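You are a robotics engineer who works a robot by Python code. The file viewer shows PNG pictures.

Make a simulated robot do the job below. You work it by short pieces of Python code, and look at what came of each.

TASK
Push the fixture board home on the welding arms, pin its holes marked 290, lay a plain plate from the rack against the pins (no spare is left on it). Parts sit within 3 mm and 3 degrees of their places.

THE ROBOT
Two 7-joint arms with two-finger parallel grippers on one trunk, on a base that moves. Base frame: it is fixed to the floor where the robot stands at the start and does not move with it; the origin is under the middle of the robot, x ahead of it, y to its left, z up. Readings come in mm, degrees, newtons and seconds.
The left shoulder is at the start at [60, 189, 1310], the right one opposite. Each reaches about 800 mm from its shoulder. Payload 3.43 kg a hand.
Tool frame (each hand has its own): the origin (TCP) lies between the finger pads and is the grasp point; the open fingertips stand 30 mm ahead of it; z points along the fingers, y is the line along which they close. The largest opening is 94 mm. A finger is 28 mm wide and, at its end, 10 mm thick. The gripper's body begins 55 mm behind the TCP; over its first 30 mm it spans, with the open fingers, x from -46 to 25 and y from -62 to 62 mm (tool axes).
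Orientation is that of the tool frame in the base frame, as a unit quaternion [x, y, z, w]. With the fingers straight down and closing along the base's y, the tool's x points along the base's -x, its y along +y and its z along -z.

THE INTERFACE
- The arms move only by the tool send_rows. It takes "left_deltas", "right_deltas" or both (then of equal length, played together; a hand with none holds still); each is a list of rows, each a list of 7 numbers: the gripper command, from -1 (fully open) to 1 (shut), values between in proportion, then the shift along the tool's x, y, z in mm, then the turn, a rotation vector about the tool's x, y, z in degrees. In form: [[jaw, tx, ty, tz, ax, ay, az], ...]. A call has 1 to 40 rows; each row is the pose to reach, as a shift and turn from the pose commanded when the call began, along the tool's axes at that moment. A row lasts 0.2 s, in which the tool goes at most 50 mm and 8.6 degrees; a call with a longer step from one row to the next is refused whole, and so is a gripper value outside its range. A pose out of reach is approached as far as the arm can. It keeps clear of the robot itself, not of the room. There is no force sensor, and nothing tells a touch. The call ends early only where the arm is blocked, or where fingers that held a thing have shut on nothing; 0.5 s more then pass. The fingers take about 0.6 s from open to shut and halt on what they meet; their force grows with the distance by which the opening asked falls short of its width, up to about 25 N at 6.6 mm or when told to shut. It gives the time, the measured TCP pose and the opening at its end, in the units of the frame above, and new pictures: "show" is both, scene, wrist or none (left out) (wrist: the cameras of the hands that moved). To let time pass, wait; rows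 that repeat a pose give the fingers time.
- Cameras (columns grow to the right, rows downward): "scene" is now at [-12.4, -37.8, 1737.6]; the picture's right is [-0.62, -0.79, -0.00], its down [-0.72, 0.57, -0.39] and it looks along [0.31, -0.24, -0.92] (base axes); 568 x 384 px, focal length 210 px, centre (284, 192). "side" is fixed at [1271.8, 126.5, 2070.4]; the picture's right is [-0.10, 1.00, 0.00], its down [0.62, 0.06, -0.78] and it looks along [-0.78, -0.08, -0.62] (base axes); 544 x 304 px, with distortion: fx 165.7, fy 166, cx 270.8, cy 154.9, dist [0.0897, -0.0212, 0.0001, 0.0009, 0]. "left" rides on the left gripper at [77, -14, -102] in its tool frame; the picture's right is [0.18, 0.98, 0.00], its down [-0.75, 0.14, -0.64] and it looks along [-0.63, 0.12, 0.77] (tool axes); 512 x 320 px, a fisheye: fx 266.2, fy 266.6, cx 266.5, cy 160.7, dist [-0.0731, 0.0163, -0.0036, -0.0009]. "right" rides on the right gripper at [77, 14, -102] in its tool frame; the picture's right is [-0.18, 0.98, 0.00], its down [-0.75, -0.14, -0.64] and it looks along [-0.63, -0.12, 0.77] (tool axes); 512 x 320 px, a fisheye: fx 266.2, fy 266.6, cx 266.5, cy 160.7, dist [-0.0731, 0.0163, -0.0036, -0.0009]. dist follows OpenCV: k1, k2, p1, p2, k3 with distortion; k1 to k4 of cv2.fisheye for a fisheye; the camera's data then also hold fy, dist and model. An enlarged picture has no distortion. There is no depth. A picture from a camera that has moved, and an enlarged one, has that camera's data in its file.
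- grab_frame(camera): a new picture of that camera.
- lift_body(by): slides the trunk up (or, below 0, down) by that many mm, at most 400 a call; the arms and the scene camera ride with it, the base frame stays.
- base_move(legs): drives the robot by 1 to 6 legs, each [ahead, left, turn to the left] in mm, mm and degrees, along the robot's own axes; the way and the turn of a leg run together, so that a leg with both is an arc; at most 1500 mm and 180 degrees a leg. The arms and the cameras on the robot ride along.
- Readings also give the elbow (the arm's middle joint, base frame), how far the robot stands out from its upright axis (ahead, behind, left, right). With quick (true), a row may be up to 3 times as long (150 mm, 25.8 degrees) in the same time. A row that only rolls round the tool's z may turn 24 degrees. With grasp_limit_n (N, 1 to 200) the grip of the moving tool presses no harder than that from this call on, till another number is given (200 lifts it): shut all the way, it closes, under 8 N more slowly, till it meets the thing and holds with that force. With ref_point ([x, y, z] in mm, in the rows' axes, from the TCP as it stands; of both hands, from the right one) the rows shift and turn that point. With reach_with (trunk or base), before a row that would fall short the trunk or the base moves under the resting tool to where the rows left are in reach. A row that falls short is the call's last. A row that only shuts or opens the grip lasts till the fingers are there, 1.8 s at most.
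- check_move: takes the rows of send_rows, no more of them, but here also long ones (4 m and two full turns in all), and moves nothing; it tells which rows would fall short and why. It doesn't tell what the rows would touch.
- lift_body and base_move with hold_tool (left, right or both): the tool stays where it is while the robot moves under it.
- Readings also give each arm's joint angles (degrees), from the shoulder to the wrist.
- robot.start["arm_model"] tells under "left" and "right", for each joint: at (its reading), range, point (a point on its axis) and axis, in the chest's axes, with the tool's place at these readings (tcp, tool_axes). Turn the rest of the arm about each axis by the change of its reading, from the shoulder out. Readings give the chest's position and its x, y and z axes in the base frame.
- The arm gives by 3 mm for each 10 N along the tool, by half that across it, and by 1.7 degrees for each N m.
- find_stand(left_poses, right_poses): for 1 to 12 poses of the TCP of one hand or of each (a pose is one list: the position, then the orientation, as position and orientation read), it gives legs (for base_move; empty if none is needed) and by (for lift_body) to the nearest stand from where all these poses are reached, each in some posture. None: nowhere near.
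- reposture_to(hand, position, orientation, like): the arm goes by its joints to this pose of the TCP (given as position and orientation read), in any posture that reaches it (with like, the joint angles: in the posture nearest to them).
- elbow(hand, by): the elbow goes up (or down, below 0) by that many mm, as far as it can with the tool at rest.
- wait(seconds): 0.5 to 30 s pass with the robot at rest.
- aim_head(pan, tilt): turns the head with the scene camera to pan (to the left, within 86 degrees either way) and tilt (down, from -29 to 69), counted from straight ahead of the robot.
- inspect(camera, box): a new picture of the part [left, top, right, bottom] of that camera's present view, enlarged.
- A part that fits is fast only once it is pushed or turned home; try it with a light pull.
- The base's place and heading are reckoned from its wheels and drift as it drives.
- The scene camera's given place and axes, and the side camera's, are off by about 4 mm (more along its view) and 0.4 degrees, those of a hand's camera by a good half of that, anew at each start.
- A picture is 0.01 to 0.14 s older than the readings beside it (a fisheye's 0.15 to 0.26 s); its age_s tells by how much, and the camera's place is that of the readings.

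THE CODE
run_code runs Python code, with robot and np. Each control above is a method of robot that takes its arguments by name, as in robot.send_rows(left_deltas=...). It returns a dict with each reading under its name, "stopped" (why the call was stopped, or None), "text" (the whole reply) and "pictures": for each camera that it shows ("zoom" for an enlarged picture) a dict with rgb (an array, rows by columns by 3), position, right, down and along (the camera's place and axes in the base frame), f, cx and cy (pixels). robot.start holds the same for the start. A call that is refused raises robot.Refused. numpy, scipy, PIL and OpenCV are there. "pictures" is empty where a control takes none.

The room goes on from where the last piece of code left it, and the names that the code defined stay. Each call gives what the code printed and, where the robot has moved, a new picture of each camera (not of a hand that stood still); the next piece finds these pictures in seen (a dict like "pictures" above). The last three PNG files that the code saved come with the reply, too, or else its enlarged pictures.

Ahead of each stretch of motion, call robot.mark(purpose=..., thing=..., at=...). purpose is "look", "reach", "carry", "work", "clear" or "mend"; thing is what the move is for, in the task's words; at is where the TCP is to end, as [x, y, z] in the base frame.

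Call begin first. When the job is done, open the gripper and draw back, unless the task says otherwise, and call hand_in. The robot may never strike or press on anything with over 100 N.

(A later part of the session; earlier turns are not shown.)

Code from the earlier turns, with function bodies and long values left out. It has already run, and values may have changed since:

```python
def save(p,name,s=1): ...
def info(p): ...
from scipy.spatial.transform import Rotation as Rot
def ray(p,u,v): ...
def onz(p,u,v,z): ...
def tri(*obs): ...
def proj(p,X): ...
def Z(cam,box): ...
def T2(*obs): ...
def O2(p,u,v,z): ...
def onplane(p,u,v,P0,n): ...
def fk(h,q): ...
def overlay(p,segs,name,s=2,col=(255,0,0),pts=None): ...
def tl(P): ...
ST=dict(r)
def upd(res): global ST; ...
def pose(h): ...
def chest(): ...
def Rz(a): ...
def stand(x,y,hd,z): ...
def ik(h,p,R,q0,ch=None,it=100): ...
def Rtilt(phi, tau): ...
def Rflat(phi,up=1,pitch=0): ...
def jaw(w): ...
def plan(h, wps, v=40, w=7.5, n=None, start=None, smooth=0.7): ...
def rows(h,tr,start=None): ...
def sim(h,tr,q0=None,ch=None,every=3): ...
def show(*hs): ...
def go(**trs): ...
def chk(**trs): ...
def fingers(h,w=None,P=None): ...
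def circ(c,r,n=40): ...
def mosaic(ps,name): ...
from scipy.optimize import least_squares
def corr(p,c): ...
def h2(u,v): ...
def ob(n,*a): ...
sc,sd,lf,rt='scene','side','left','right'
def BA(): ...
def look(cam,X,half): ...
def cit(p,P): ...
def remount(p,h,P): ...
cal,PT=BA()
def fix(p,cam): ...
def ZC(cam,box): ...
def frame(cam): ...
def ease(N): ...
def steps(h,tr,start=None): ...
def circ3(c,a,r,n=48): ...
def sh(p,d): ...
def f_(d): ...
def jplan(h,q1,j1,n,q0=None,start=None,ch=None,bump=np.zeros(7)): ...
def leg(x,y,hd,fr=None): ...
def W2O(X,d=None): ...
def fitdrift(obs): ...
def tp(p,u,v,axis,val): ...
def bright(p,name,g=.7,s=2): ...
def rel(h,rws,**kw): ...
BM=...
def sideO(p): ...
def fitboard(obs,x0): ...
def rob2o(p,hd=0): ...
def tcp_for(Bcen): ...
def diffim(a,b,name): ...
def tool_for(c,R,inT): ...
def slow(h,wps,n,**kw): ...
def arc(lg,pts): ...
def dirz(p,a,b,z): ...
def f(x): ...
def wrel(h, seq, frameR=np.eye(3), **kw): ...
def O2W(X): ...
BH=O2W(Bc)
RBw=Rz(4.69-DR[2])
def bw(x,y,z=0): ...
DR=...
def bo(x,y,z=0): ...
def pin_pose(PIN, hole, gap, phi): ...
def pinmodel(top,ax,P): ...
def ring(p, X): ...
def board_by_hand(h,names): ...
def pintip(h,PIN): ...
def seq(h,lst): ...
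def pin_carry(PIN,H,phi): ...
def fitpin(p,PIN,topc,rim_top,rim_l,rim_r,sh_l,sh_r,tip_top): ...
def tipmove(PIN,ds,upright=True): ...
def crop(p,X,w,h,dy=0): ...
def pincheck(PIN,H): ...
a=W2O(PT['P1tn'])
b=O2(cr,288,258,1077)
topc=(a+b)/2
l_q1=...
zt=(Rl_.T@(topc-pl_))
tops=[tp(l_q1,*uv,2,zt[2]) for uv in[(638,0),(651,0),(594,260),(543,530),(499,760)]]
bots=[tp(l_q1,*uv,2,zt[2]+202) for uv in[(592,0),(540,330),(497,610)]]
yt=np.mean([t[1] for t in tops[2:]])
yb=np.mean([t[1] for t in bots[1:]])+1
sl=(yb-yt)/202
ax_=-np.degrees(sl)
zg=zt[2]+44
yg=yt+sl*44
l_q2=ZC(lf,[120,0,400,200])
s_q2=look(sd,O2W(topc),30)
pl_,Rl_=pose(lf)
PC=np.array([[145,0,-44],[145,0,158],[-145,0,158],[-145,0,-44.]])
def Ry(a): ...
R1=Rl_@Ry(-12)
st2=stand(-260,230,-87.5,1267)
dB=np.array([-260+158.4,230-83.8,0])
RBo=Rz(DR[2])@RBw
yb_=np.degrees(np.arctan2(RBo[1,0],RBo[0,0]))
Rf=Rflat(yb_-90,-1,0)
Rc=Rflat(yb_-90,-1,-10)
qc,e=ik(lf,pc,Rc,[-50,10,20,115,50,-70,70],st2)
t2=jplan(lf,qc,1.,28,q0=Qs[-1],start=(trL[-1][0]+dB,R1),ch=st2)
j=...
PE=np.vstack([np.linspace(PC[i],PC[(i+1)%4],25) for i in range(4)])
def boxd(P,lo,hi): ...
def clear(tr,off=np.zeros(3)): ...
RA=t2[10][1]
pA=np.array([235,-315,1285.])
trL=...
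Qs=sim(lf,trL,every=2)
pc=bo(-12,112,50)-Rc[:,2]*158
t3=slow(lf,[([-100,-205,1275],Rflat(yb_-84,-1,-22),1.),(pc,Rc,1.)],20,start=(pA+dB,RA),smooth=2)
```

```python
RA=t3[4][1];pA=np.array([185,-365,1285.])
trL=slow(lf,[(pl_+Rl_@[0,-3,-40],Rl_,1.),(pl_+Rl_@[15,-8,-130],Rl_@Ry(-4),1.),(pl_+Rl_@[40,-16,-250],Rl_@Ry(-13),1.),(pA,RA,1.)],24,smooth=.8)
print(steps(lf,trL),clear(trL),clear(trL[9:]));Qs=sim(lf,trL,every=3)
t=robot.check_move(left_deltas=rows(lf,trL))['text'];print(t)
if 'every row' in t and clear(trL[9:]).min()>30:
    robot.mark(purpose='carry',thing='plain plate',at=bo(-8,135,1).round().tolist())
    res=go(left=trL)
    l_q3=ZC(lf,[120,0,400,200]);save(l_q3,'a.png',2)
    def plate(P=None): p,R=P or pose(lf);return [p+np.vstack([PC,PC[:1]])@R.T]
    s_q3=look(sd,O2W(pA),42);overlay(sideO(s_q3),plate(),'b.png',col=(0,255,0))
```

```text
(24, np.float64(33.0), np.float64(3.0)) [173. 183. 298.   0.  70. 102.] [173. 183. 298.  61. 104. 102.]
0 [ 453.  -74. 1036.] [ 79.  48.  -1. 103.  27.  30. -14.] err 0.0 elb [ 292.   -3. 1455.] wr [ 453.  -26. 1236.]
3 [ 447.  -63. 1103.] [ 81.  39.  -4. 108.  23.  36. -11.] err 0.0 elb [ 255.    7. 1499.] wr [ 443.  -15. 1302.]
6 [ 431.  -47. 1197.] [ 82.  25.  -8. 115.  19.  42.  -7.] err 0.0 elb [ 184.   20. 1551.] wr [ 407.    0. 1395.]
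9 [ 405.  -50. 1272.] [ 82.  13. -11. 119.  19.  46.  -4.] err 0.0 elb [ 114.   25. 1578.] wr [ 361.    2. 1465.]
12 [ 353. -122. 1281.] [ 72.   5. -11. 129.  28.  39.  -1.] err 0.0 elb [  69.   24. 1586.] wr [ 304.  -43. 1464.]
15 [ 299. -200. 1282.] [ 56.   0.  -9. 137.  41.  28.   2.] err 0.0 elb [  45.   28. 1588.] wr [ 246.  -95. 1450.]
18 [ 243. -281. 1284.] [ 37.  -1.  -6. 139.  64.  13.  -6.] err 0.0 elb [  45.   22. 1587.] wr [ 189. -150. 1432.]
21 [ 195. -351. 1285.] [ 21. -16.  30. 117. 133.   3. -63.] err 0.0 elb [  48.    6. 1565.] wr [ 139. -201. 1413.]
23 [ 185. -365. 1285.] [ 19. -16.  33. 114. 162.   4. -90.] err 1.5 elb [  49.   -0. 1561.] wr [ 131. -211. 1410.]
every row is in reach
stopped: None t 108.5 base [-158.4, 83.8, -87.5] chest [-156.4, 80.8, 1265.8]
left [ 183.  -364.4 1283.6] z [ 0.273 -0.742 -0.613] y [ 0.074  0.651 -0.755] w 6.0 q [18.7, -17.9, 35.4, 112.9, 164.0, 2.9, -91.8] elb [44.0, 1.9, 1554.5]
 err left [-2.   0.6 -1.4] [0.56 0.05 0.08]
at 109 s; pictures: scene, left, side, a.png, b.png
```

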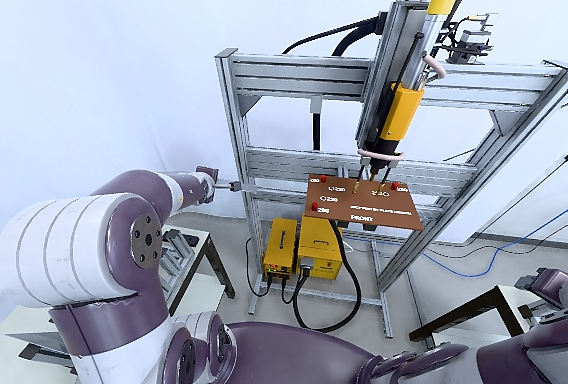

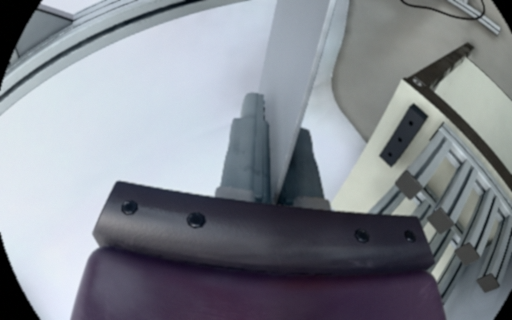

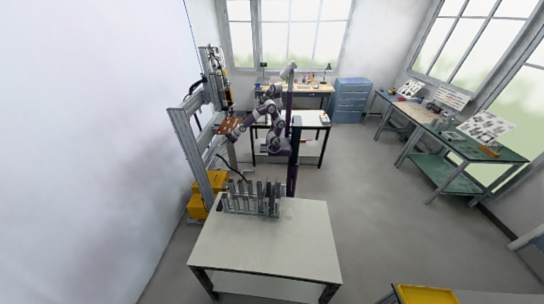

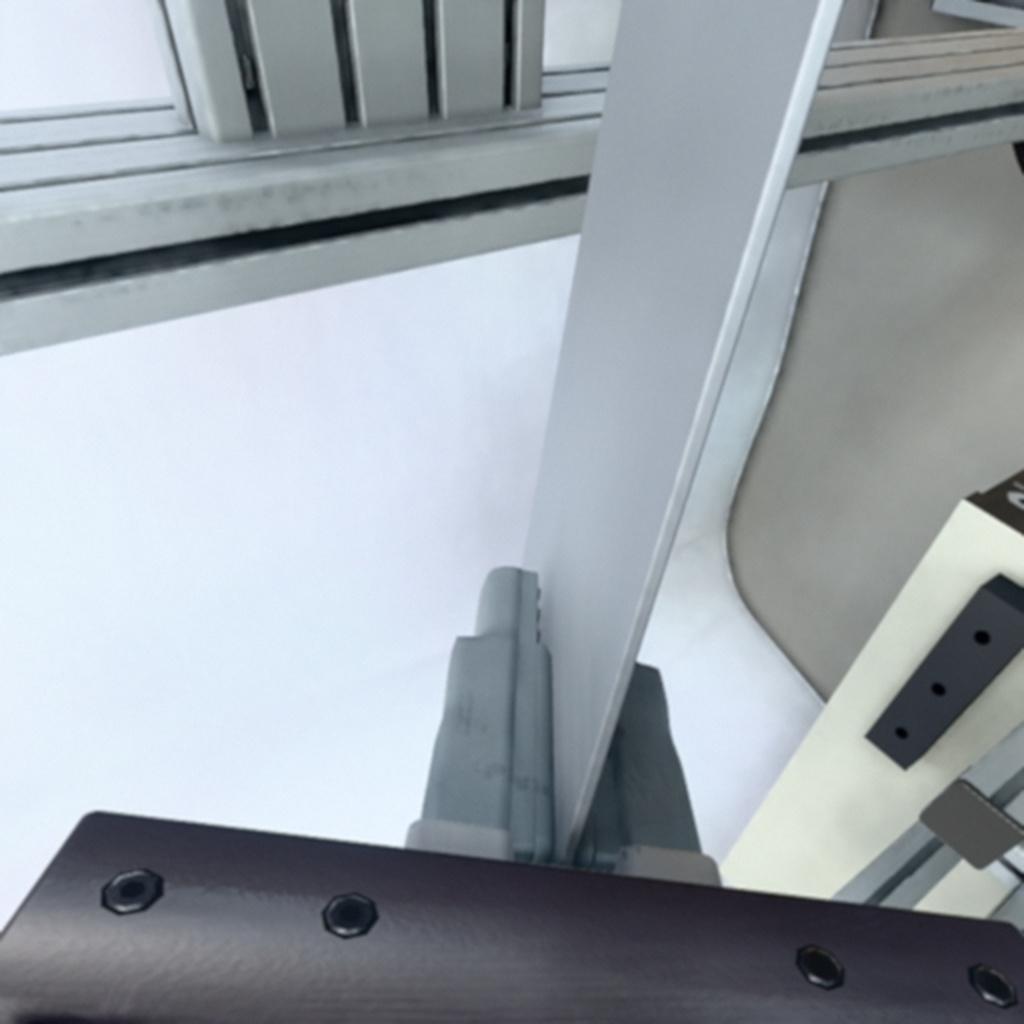

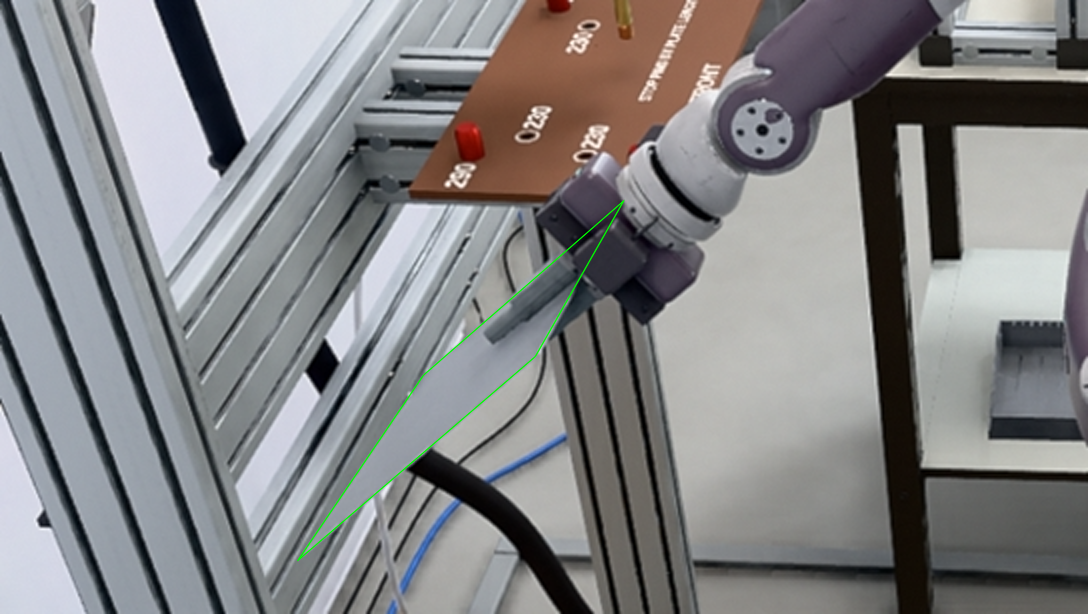

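```python
st2=stand(-250,275,-87.5,1266);dB=np.array([-250+158.4,275-83.8,0]);pl_,Rl_=pose(lf)
qc,e=ik(lf,pc,Rc,[-50,10,30,105,50,-70,70],st2);print(qc.round())
t4=jplan(lf,qc,1.,20,start=(pl_+dB,Rl_),ch=st2,bump=[0,-10,0,12,-35,0,35]);print(clear(t4),steps(lf,t4,start=(pl_+dB,Rl_)));sim(lf,t4,ch=st2,every=2)
upd(robot.base_move(legs=[leg(-250,275,-87.5)]));show(lf)
cy1=look(sc,W2O([-320,-500,1210]),65);overlay(cy1,[circ(bo(*BM[n]),8.5) for n in('230a','230b','230c')],'a.png',col=(0,255,0))
cy2=look(sc,W2O(PT['postF']),30);save(cy2,'b.png',2)
```

```text
[-51.  20.  26.  98.  64. -61.  58.]
[  0.  19.  50. 182. 263. 215.] (20, np.float64(31.4), np.float64(4.2))
0 [  78. -172. 1276.] [ 17. -16.  33. 114. 162.   1. -88.] err 0.9 elb [ -46.  191. 1560.] wr [  28.  -23. 1408.]
2 [  36. -161. 1250.] [  9. -16.  33. 116. 135.  -6. -55.] err 0.0 elb [ -50.  189. 1560.] wr [  -6.  -28. 1400.]
4 [  10. -154. 1237.] [  2. -16.  34. 116. 118. -13. -33.] err 0.0 elb [ -55.  185. 1559.] wr [ -39.  -30. 1393.]
6 [ -12. -161. 1237.] [ -6. -16.  36. 115. 102. -20. -12.] err 0.0 elb [ -60.  180. 1556.] wr [ -72.  -33. 1386.]
8 [ -42. -179. 1246.] [-13. -16.  40. 112.  89. -26.   5.] err 0.0 elb [ -67.  173. 1550.] wr [-107.  -36. 1378.]
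10 [ -84. -201. 1258.] [-21. -16.  46. 106.  81. -32.  18.] err 0.0 elb [ -78.  163. 1539.] wr [-144.  -41. 1370.]
12 [-136. -221. 1268.] [-28. -14.  51.  99.  75. -38.  29.] err 0.0 elb [ -93.  150. 1527.] wr [-186.  -45. 1359.]
14 [-196. -234. 1273.] [-35. -10.  55.  91.  71. -44.  37.] err 0.0 elb [-116.  135. 1512.] wr [-233.  -46. 1345.]
16 [-258. -237. 1273.] [-43.  -4.  56.  83.  69. -50.  43.] err 0.0 elb [-145.  122. 1495.] wr [-284.  -41. 1327.]
18 [-314. -229. 1268.] [-50.   2.  57.  77.  69. -56.  48.] err 0.0 elb [-175.  116. 1477.] wr [-331.  -29. 1307.]
19 [-326. -226. 1266.] [-51.   4.  57.  75.  69. -58.  49.] err 0.0 elb [-182.  115. 1472.] wr [-342.  -25. 1302.]
stopped: None t 110.7 base [-248.2, 273.0, -87.3] chest [-251.2, 271.5, 1265.5]
left [  88.4 -175.5 1283.1] z [ 0.272 -0.75  -0.603] y [ 0.078  0.641 -0.763] w 6.0 q [18.7, -18.5, 36.4, 112.6, 164.8, 3.4, -92.5] elb [-48.2, 189.5, 1558.9]
at 111 s; pictures: scene, right, left, side, a.png, b.png
```

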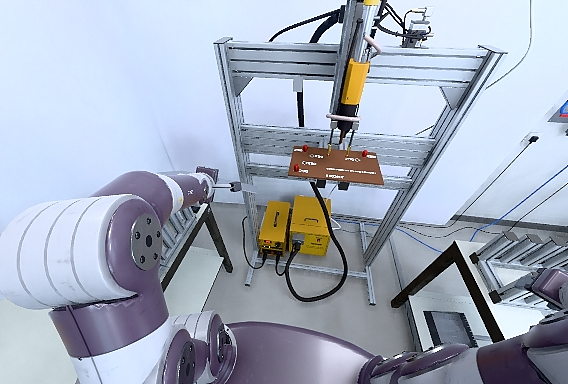

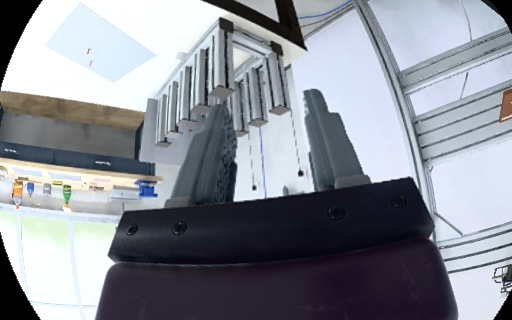

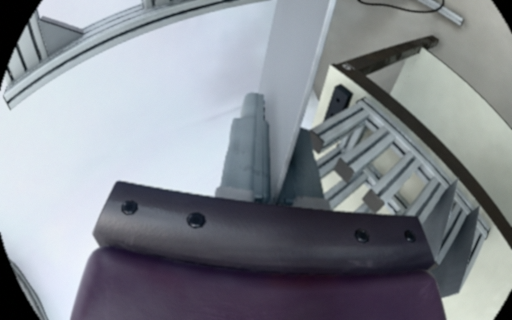

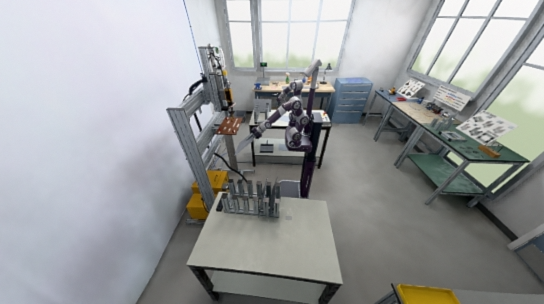

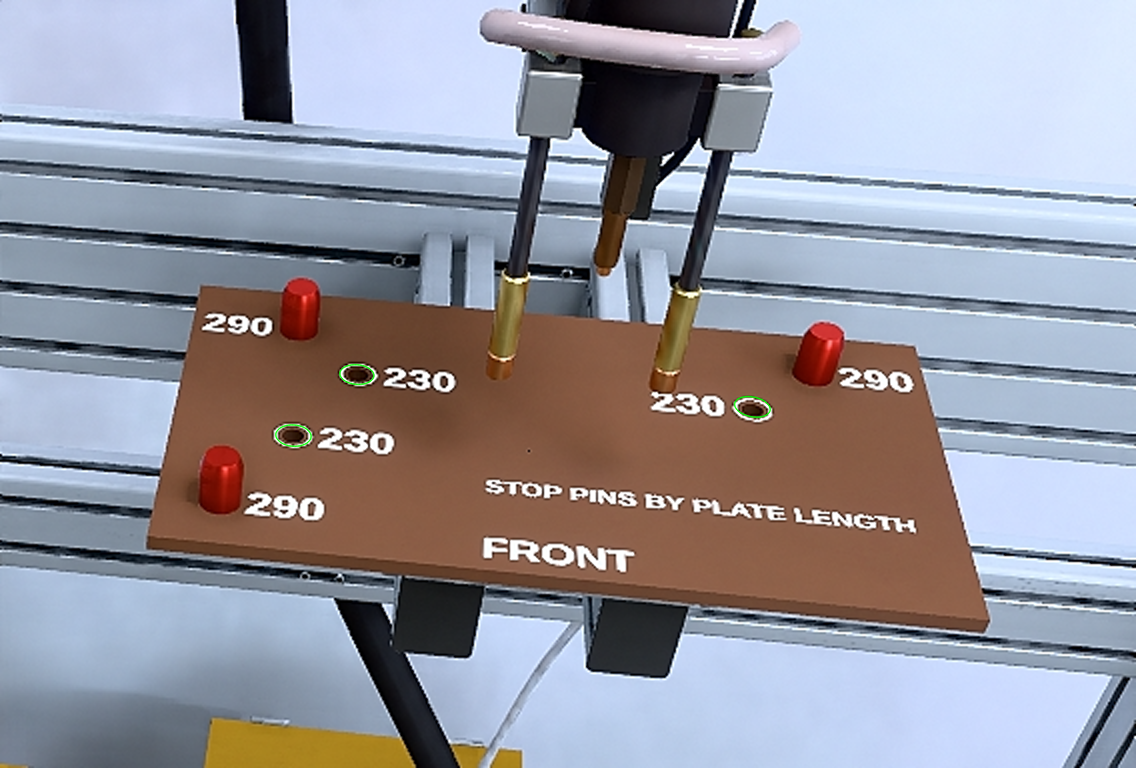

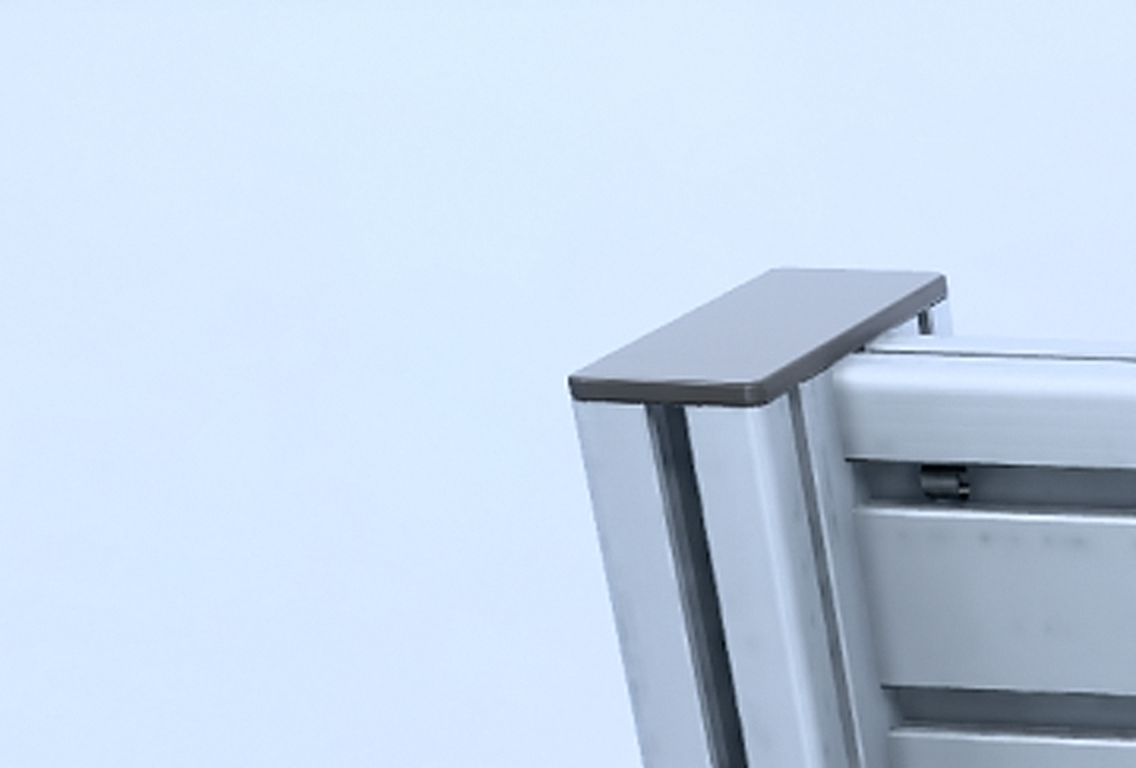

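```python
sw8=look(sd,[-320,-500,1210],32);so=sideO(sw8)
obs=[]
for n in('230a','230b','230c'):
    X=bo(*BM[n]);p=look(sc,X,24);u,s_,r0=ring(p,X);print(n,(onz(p,*u,X[2])-X).round(1),round(s_));obs.append((p,n,*((u+.25)*2)))
    p=sideO(look(sd,O2W(X),12));u,s_,r0=ring(p,X);print('  side',(onz(p,*u,X[2])-X).round(1),round(s_));obs.append((p,n,*((u+.25)*2)))
Bc,BR=fitboard(obs,[*bo(0,0),0,0,4])
yb_=Rot.from_matrix(BR).as_euler('ZYX',degrees=True)[0];BH=O2W(Bc);RBw=Rz(yb_-DR[2]);RBo=Rz(yb_)
pl_,Rl_=pose(lf)
Rc=Rflat(yb_-90,-1,-10);pc=bo(-10,112,52)-Rc[:,2]*158
Rd=Rflat(yb_-90,-1,-1);pd=bo(-13,0,24)-Rd[:,2]*158
tr=slow(lf,[([15,-178,1275],Rz(6)@Rl_,1.),([-130,-205,1280],Rflat(yb_-82,-1,-20),1.),(pc,Rc,1.),(bo(-14,60,33)-Rflat(yb_-90,-1,-4)[:,2]*158,Rflat(yb_-90,-1,-4),1.),(pd,Rd,1.)],24,smooth=.5)
print(steps(lf,tr),clear(tr));sim(lf,tr,every=2);chk(left=tr)
```

```text
230a [-0.3  3.1  0. ] 224
  side [0.8 1.6 0. ] 168
230b [-1.   0.4  0. ] 221
  side [ 0.6 -0.9  0. ] 153
230c [-0.1  0.4  0. ] 227
  side [ 1.7 -1.   0. ] 167
rms px 0.31
centre [-293.3 -492.4 1187.3] yaw,pitchY,rollX [ 3.86 -0.08 -0.34]
(24, np.float64(27.0), np.float64(4.2)) [ 17.  13.  24. 198. 292. 119.]
0 [  85. -176. 1283.] [ 18. -16.  32. 115. 162.   4. -89.] err 3.6 elb [ -47.  189. 1561.] wr [  33.  -21. 1407.]
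1 [  74. -176. 1282.] [ 17. -16.  32. 116. 162.   4. -88.] err 9.5 elb [ -48.  191. 1562.] wr [  27.  -22. 1408.]
2 [  56. -177. 1279.] [ 15. -16.  31. 117. 162.   3. -86.] err 19.7 elb [ -50.  193. 1564.] wr [  17.  -23. 1410.]
3 [  30. -178. 1277.] [ 12. -16.  30. 118. 162.   1. -83.] err 32.7 elb [ -52.  195. 1565.] wr [   4.  -25. 1413.]
4 [   3. -181. 1276.] [  9. -16.  29. 119. 162.   2. -79.] err 42.8 elb [ -54.  196. 1566.] wr [ -11.  -26. 1413.]
5 [ -22. -185. 1276.] [  6. -16.  29. 120. 162.   5. -76.] err 49.4 elb [ -55.  196. 1566.] wr [ -23.  -25. 1408.]
6 [ -48. -190. 1277.] [  3. -16.  30. 120. 162.   9. -74.] err 56.0 elb [ -56.  194. 1565.] wr [ -35.  -24. 1402.]
7 [ -73. -194. 1278.] [  1. -16.  31. 120. 162.  13. -72.] err 62.8 elb [ -57.  191. 1563.] wr [ -46.  -25. 1396.]
8 [-100. -199. 1279.] [ -2. -16.  33. 119. 162.  17. -70.] err 70.3 elb [ -59.  185. 1560.] wr [ -57.  -26. 1389.]
9 [-125. -204. 1279.] [ -5. -16.  35. 118. 162.  20. -68.] err 77.9 elb [ -61.  179. 1557.] wr [ -68.  -30. 1382.]
10 [-152. -207. 1278.] [ -7. -16.  38. 115. 162.  22. -67.] err 85.9 elb [ -63.  172. 1552.] wr [ -82.  -36. 1377.]
11 [-177. -210. 1277.] [-10. -16.  42. 111. 162.  22. -67.] err 93.3 elb [ -67.  165. 1547.] wr [ -96.  -43. 1373.]
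12 [-204. -213. 1275.] [-14. -16.  45. 107. 162.  22. -66.] err 100.6 elb [ -71.  158. 1540.] wr [-112.  -51. 1370.]
13 [-229. -216. 1273.] [-16. -16.  49. 101. 162.  21. -66.] err 107.2 elb [ -77.  151. 1532.] wr [-129.  -60. 1367.]
14 [-256. -219. 1271.] [-20. -16.  54.  95. 162.  20. -66.] err 113.6 elb [ -83.  143. 1522.] wr [-148.  -69. 1364.]
15 [-281. -222. 1269.] [-22. -16.  59.  87. 162.  18. -65.] err 119.0 elb [ -90.  136. 1510.] wr [-168.  -78. 1361.]
16 [-305. -227. 1266.] [-25. -16.  67.  77. 162.  15. -65.] err 123.4 elb [ -98.  127. 1492.] wr [-189.  -90. 1354.]
17 [-318. -239. 1258.] [-26. -16.  80.  59. 162.  12. -65.] err 124.7 elb [-105.  116. 1457.] wr [-205. -108. 1338.]
18 [-321. -259. 1244.] [-26. -16.  93.  42. 162.  11. -67.] err 122.0 elb [-107.  112. 1421.] wr [-208. -120. 1319.]
19 [-321. -281. 1232.] [-24. -16.  93.  45. 162.  16. -68.] err 121.8 elb [-104.  111. 1421.] wr [-197. -119. 1308.]
20 [-319. -305. 1223.] [-23. -16.  93.  45. 162.  17. -69.] err 124.3 elb [-101.  110. 1421.] wr [-190. -121. 1306.]
21 [-318. -323. 1218.] [-23. -16.  93.  45. 162.  17. -70.] err 128.3 elb [-100.  109. 1421.] wr [-185. -123. 1306.]
22 [-317. -333. 1215.] [-22. -16.  93.  45. 162.  18. -70.] err 131.6 elb [ -99.  109. 1421.] wr [-183. -124. 1307.]
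23 [-317. -336. 1214.] [-22. -16.  93.  45. 162.  18. -70.] err 132.6 elb [ -99.  109. 1421.] wr [-182. -124. 1307.]
left hand would fall short: row 2, 3, 4, 5, 6, 7, 8, 9, 10, 11, 12, 13, 14, 15, 16, 17, 18, 19, 20, 21, 22, 23, 24 (row 2: joint 2, 5 at its end (1 is at the shoulder); short by 12.0 mm and 1.0 degrees; another posture of the arm reaches the last pose; with reach_with the robot looks for a place from which the rows are in reach)
at 111 s; pictures: scene, side, 310_zoom.png, 312_zoom.png, 314_zoom.png
```

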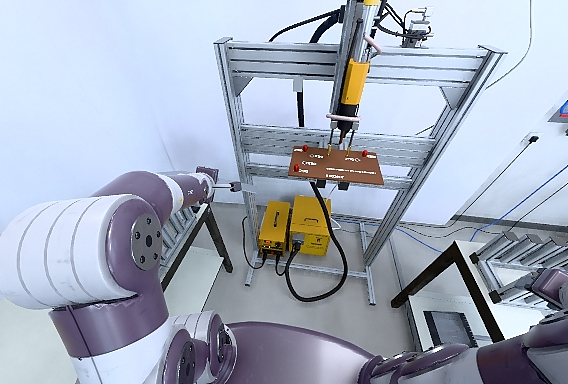

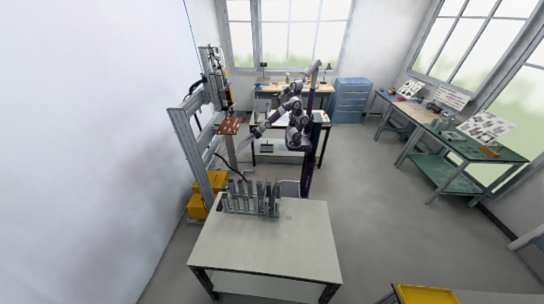

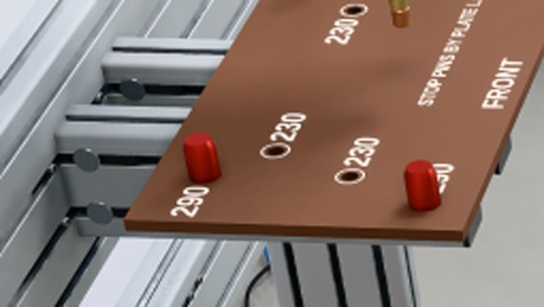

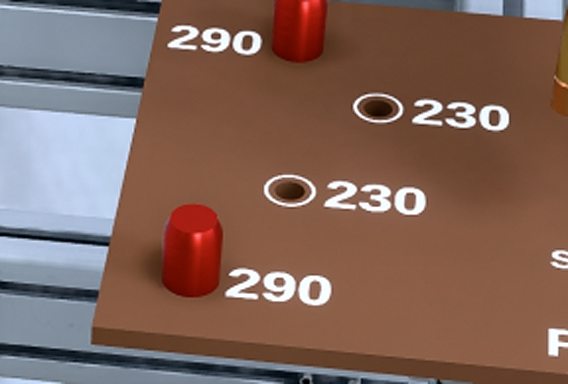

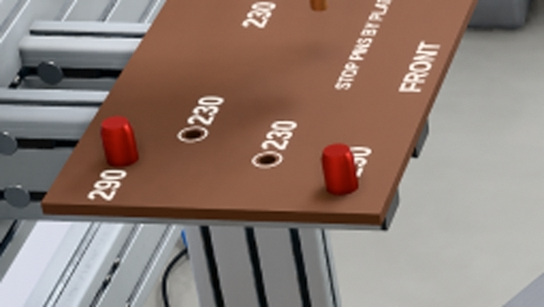

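```python
def fkw(h,q):
    cp,cR=chest();a_,A,_,_=fk(h,q);return cp+cR@a_,cR@A
q0=np.array(ST['left_joint angles']);pf,Rf0=fkw(lf,q0);dp=pl_-pf
def wq(q): p,R=fkw(lf,q);return (p+dp,R,1.)
R4=Rflat(yb_-90,-1,-4)
wps=[wq([15,-16,31,114,152,-5,-77]),wq([6,-14,24,119,115,-14,-32]),([-130,-205,1285],Rflat(yb_-80,-1,-24),1.),(pc,Rc,1.),(bo(-14,60,33)-R4[:,2]*158,R4,1.),(pd,Rd,1.)]
tr=slow(lf,wps,25,smooth=.35)
print(steps(lf,tr),clear(tr));sim(lf,tr,every=1);chk(left=tr)
print([round(float(np.degrees(np.arcsin(R[2,2])))) for p,R,j in tr]);print([int(clear([t])[0]) for t in tr]);print([int(clear([t])[1]) for t in tr])
```

```text
(25, np.float64(26.5), np.float64(3.7)) [ 22.  13.  25. 192. 284. 119.]
0 [  86. -175. 1283.] [ 18. -16.  32. 115. 162.   4. -90.] err 1.9 elb [ -47.  189. 1561.] wr [  33.  -22. 1409.]
1 [  80. -173. 1281.] [ 17. -16.  32. 115. 162.   1. -89.] err 2.6 elb [ -48.  190. 1562.] wr [  29.  -25. 1413.]
2 [  68. -170. 1280.] [ 14. -16.  30. 115. 126.  -5. -49.] err 0.0 elb [ -51.  193. 1564.] wr [  13.  -29. 1418.]
3 [  47. -168. 1283.] [  8. -16.  28. 117. 115. -11. -34.] err 0.0 elb [ -55.  197. 1567.] wr [ -14.  -31. 1423.]
4 [  21. -171. 1285.] [  2. -16.  27. 119. 101. -15. -14.] err 0.0 elb [ -57.  199. 1568.] wr [ -41.  -30. 1420.]
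5 [  -3. -176. 1285.] [ -3. -16.  27. 120.  88. -17.   4.] err 0.0 elb [ -59.  198. 1567.] wr [ -63.  -28. 1413.]
6 [ -29. -182. 1285.] [ -8. -16.  29. 120.  78. -21.  19.] err 0.0 elb [ -62.  194. 1565.] wr [ -85.  -26. 1405.]
7 [ -54. -188. 1285.] [-13. -16.  32. 119.  73. -25.  29.] err 0.0 elb [ -65.  189. 1562.] wr [-107.  -24. 1397.]
8 [ -80. -193. 1285.] [-19. -16.  35. 117.  69. -30.  36.] err 0.0 elb [ -70.  182. 1557.] wr [-130.  -23. 1388.]
9 [-105. -199. 1285.] [-23. -15.  38. 114.  68. -35.  43.] err 0.0 elb [ -77.  173. 1552.] wr [-153.  -23. 1378.]
10 [-130. -204. 1284.] [-28. -14.  41. 112.  66. -39.  47.] err 0.0 elb [ -86.  164. 1547.] wr [-175.  -23. 1369.]
11 [-156. -208. 1282.] [-32. -12.  42. 109.  66. -43.  50.] err 0.0 elb [ -97.  154. 1541.] wr [-197.  -22. 1360.]
12 [-181. -211. 1280.] [-36. -10.  43. 107.  66. -46.  52.] err 0.0 elb [-108.  146. 1536.] wr [-218.  -22. 1351.]
13 [-207. -214. 1278.] [-39.  -7.  44. 104.  66. -49.  53.] err 0.0 elb [-122.  137. 1530.] wr [-240.  -22. 1342.]
14 [-233. -216. 1275.] [-42.  -3.  44. 101.  66. -52.  54.] err 0.0 elb [-136.  129. 1522.] wr [-262.  -22. 1333.]
15 [-258. -219. 1273.] [-45.  -0.  44.  97.  66. -54.  54.] err 0.0 elb [-150.  122. 1515.] wr [-283.  -22. 1324.]
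16 [-284. -222. 1270.] [-48.   3.  44.  94.  66. -56.  55.] err 0.0 elb [-166.  115. 1505.] wr [-304.  -23. 1315.]
17 [-308. -226. 1267.] [-50.   7.  44.  90.  65. -58.  55.] err 0.0 elb [-180.  108. 1496.] wr [-324.  -25. 1306.]
18 [-320. -239. 1258.] [-49.  12.  45.  86.  62. -60.  57.] err 0.0 elb [-193.   96. 1481.] wr [-334.  -36. 1288.]
19 [-322. -260. 1243.] [-47.  17.  46.  81.  58. -62.  59.] err 0.0 elb [-202.   78. 1461.] wr [-335.  -56. 1265.]
20 [-321. -281. 1231.] [-45.  22.  46.  77.  55. -63.  61.] err 0.0 elb [-207.   61. 1443.] wr [-335.  -77. 1245.]
21 [-319. -305. 1223.] [-43.  26.  45.  72.  52. -62.  62.] err 0.0 elb [-210.   45. 1428.] wr [-333. -100. 1232.]
22 [-318. -322. 1218.] [-41.  30.  44.  69.  50. -62.  62.] err 0.0 elb [-210.   33. 1416.] wr [-332. -118. 1224.]
23 [-317. -333. 1215.] [-40.  32.  43.  67.  49. -61.  62.] err 0.0 elb [-211.   26. 1409.] wr [-331. -128. 1219.]
24 [-317. -336. 1214.] [-40.  33.  43.  66.  49. -61.  62.] err 0.0 elb [-211.   24. 1407.] wr [-331. -131. 1218.]
every row is in reach
[-38, -40, -42, -43, -41, -39, -36, -33, -30, -27, -24, -22, -20, -18, -16, -15, -13, -11, -9, -6, -4, -3, -2, -1, -1]
[125, 123, 120, 109, 84, 58, 40, 30, 22, 24, 32, 36, 39, 42, 44, 47, 49, 51, 47, 39, 33, 29, 26, 24, 24]
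[149, 147, 144, 133, 108, 82, 60, 49, 44, 40, 39, 41, 42, 43, 43, 42, 40, 37, 27, 18, 16, 14, 13, 13, 13]
at 111 s; pictures: scene, side
```

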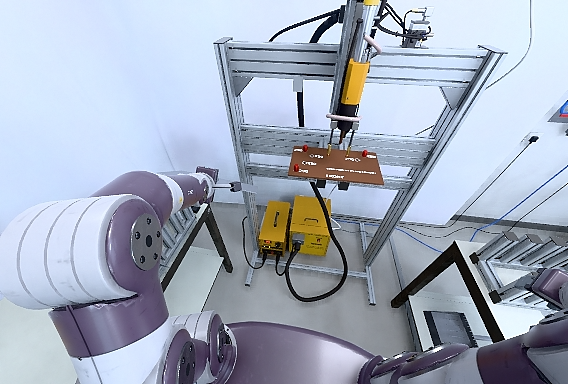

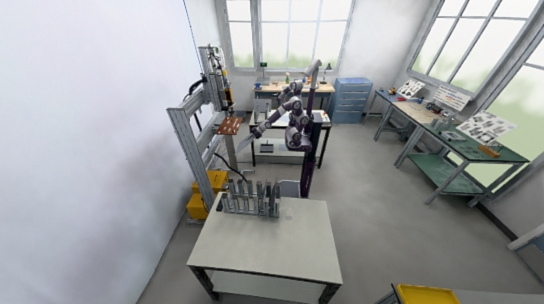

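```python
wps[2]=([-130,-198,1293],Rflat(yb_-80,-1,-23),1.);pd=bo(-13,2,26)-Rd[:,2]*158;wps[-1]=(pd,Rd,1.)
tr=slow(lf,wps,25,smooth=.35);t=robot.check_move(left_deltas=rows(lf,tr))['text'];print(t,clear(tr))
if 'every row' in t:
    res=go(left=tr)
    l_q4=ZC(lf,[120,0,400,200]);save(l_q4,'a.png',2)
    s_q4=look(sd,[-320,-430,1210],36);overlay(sideO(s_q4),plate(),'b.png',col=(0,255,0))
    c_q4=look(sc,W2O([-320,-430,1210]),75);overlay(c_q4,plate(),'c.png',col=(0,255,0))
```

```text
every row is in reach [ 26.  13.  24. 192. 284. 121.]
stopped: None t 116.8 base [-248.2, 272.9, -87.3] chest [-252.7, 269.0, 1267.0]
left [-316.4 -334.9 1216.5] z [ 0.065 -0.998 -0.025] y [-0.001  0.025 -1.   ] w 6.0 q [-39.9, 37.8, 28.8, 78.9, 47.4, -63.5, 65.4] elb [-215.5, 13.5, 1426.9]
 err left [ 0.6 -1.2  0.5] [ 0.46 -0.02 -0.14]
at 117 s; pictures: scene, left, side, a.png, b.png, c.png
```

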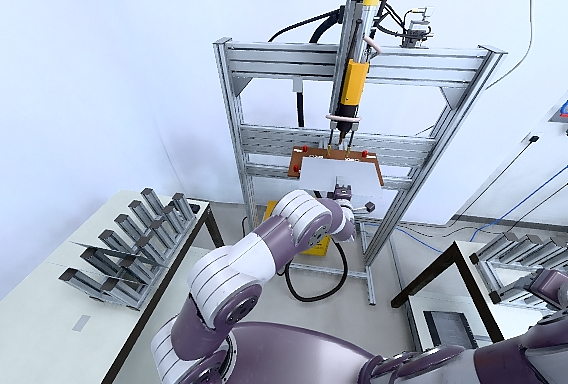

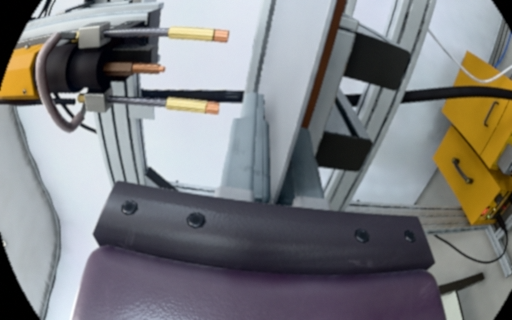

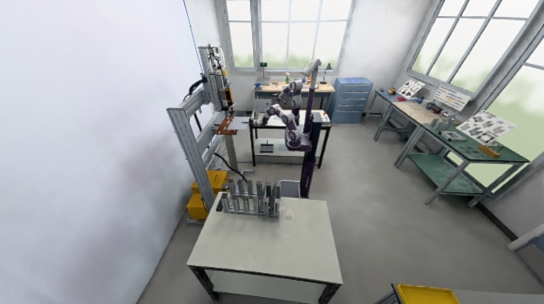

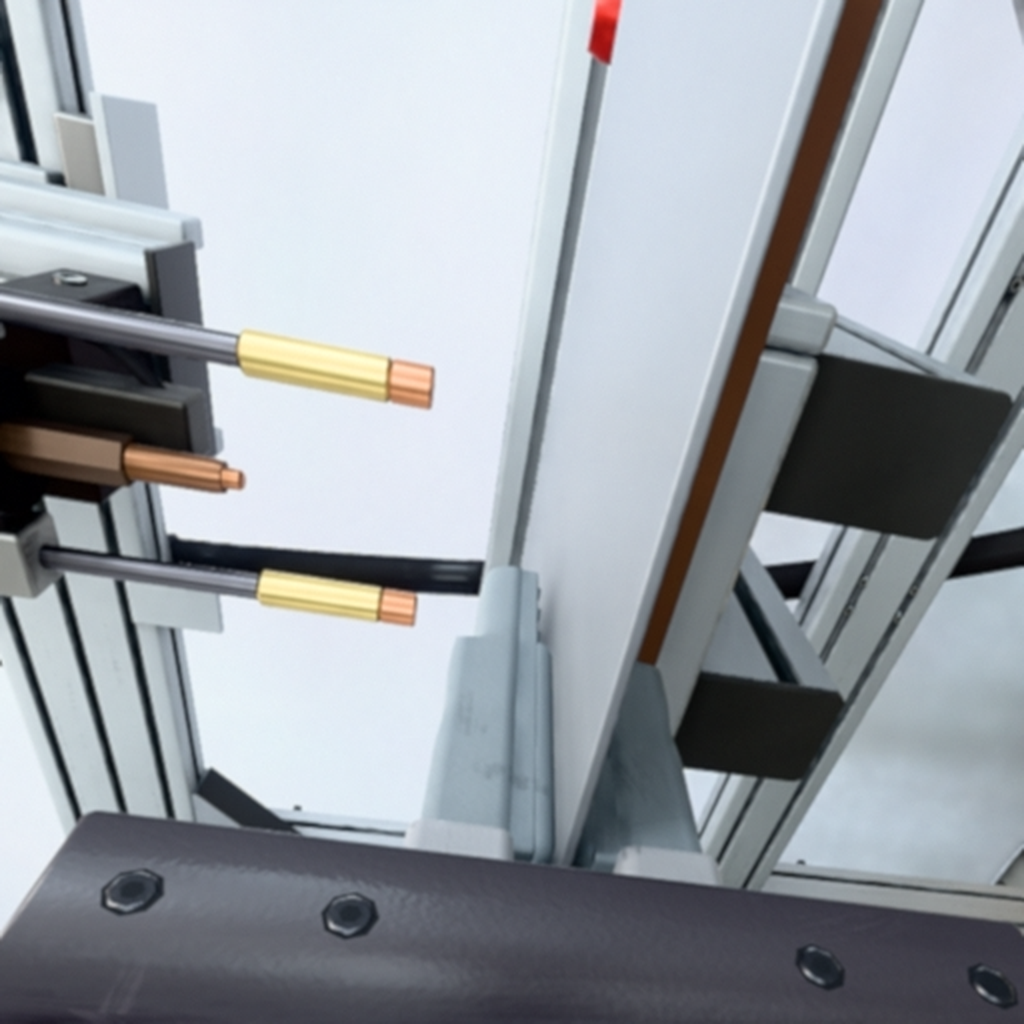

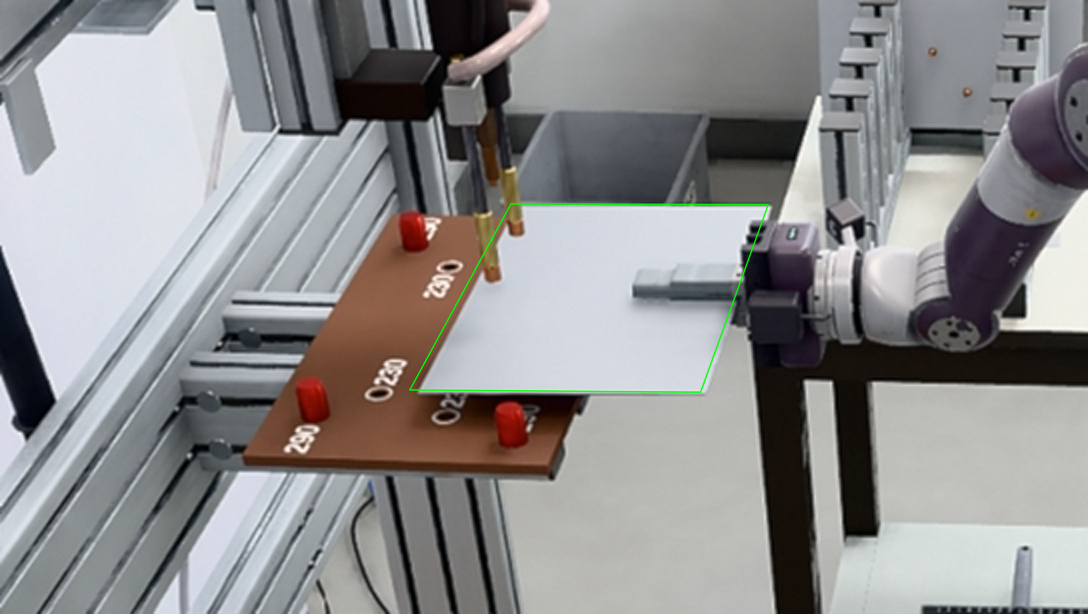

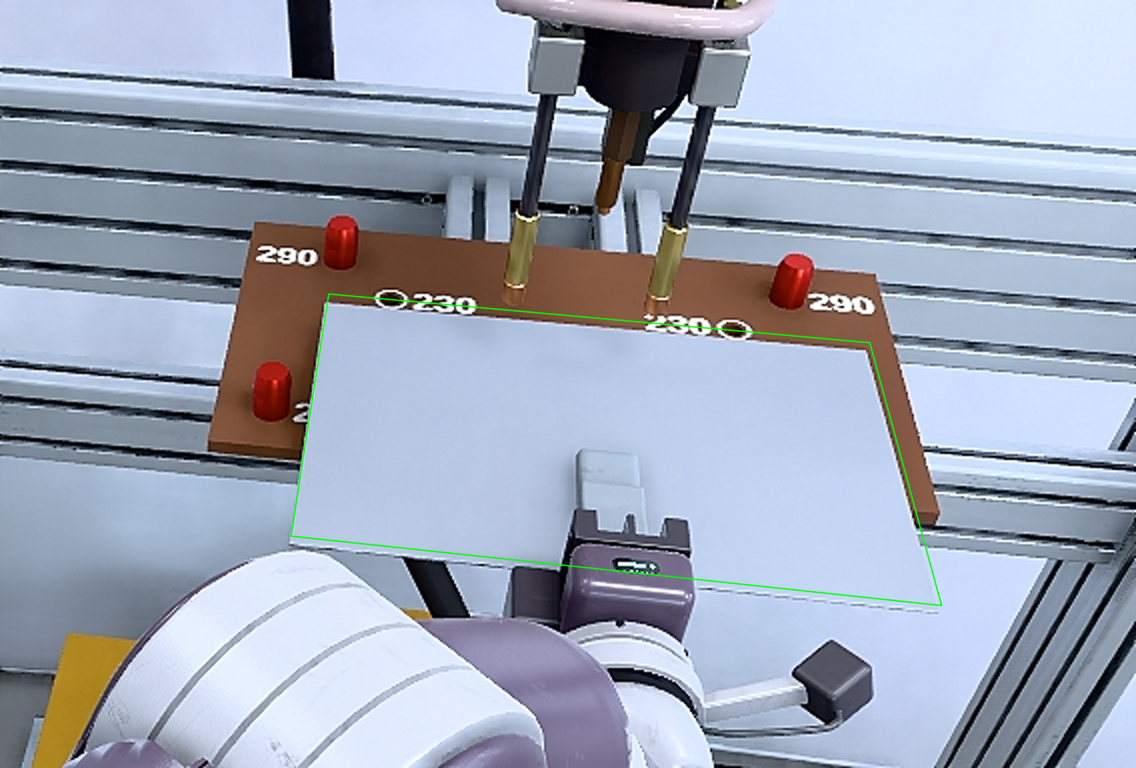

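```python
def fitplate(obs,x0):
    M={'b+':(145,-100),'b-':(-145,-100),'f+':(145,100),'f-':(-145,100)}
    def f(x):
        R=Rot.from_rotvec(np.radians(x[3:6])).as_matrix()
        return np.concatenate([proj(p,x[:3]+R@[M[n][0],M[n][1]*x[6],0])[0]-h2(u,v) for p,n,u,v in obs])
    s=least_squares(f,[*x0,0,0,4,1]);R=Rot.from_rotvec(np.radians(s.x[3:6])).as_matrix()
    print('plate rms',np.sqrt(np.mean(s.fun**2)).round(2),'depth',round(200*s.x[6],1),'in board',(RBo.T@(s.x[:3]-Bc)).round(1),'ypr',Rot.from_matrix(RBo.T@R).as_euler('ZYX',degrees=True).round(2));return s.x[:3],R
so=sideO(s_q4)
Bc2,BR2=fitboard([(c_q4,'230a',734,329),(c_q4,'230b',390,299),(c_q4,'fb',254,222),(c_q4,'nb',876,274),(c_q4,'ff',207,441),(c_q4,'nf',940,515),(so,'230a',449,267),(so,'230b',379,394),(so,'230c',446,416),(so,'fb',244,457),(so,'ff',550,467)],[*Bc,0,0,4])
print((RBo.T@(Bc2-Bc)).round(1))
Pc,PR=fitplate([(c_q4,'b+',325,303),(c_q4,'b-',867,350),(c_q4,'f+',289,542),(c_q4,'f-',938,610),(so,'b+',418,391),(so,'b-',517,208),(so,'f+',706,393),(so,'f-',771,208)],bo(-13,100,26))
pl_,Rl_=pose(lf);print('tcp in board',(RBo.T@(pl_-Bc)).round(1))
for uv in[(843,0),(884,0),(655,664)]:
    print([tp(l_q4,*uv,2,z) for z in(55,58)])
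```

```text
rms px 0.48
centre [-292.9 -491.8 1187.2] yaw,pitchY,rollX [ 4.06 -0.17 -0.59]
[ 0.4  0.6 -0.1]
plate rms 0.42 depth 198.7 in board [-11.6 106.   26.2] ypr [ 0.18 -0.28  1.49]
tcp in board [-12.5 158.7  29.2]
[array([102.9,  27.3,  55. ]), array([103.4,  28.1,  58. ])]
[array([104. ,  33.5,  55. ]), array([104.6,  34.4,  58. ])]
[array([-17.7,  33. ,  55. ]), array([-19.5,  33.9,  58. ])]
at 117 s; pictures: none, as the robot has not moved
```

```python
res=wrel(lf,[(1,[2,-5,-4],[-.4,0,0]),(1,[6,-13,-12],[-.9,0,0]),(1,[9,-19,-20],[-1.1,0,0]),(1,[10,-21,-24],[-1.1,0,0]),(1,[10,-21.5,-25.5],[-1.1,0,0])],RBo)
l_q5=ZC(lf,[120,0,400,200]);save(l_q5,'a.png',2)
s_q5=look(sd,[-320,-430,1210],36);save(s_q5,'b.png',2)
c_q5=look(sc,W2O([-320,-450,1190]),62);save(c_q5,'c.png',2)
```

```text
stopped: None t 118.1 base [-248.2, 272.9, -87.3] chest [-252.7, 268.7, 1267.0]
left [-306.5 -355.5 1190.3] z [ 0.064 -0.998 -0.001] y [ 0.001  0.001 -1.   ] w 6.0 q [-37.3, 43.2, 29.0, 74.5, 43.7, -64.6, 67.6] elb [-217.9, -4.3, 1399.5]
at 118 s; pictures: scene, left, side, a.png, b.png, c.png
```

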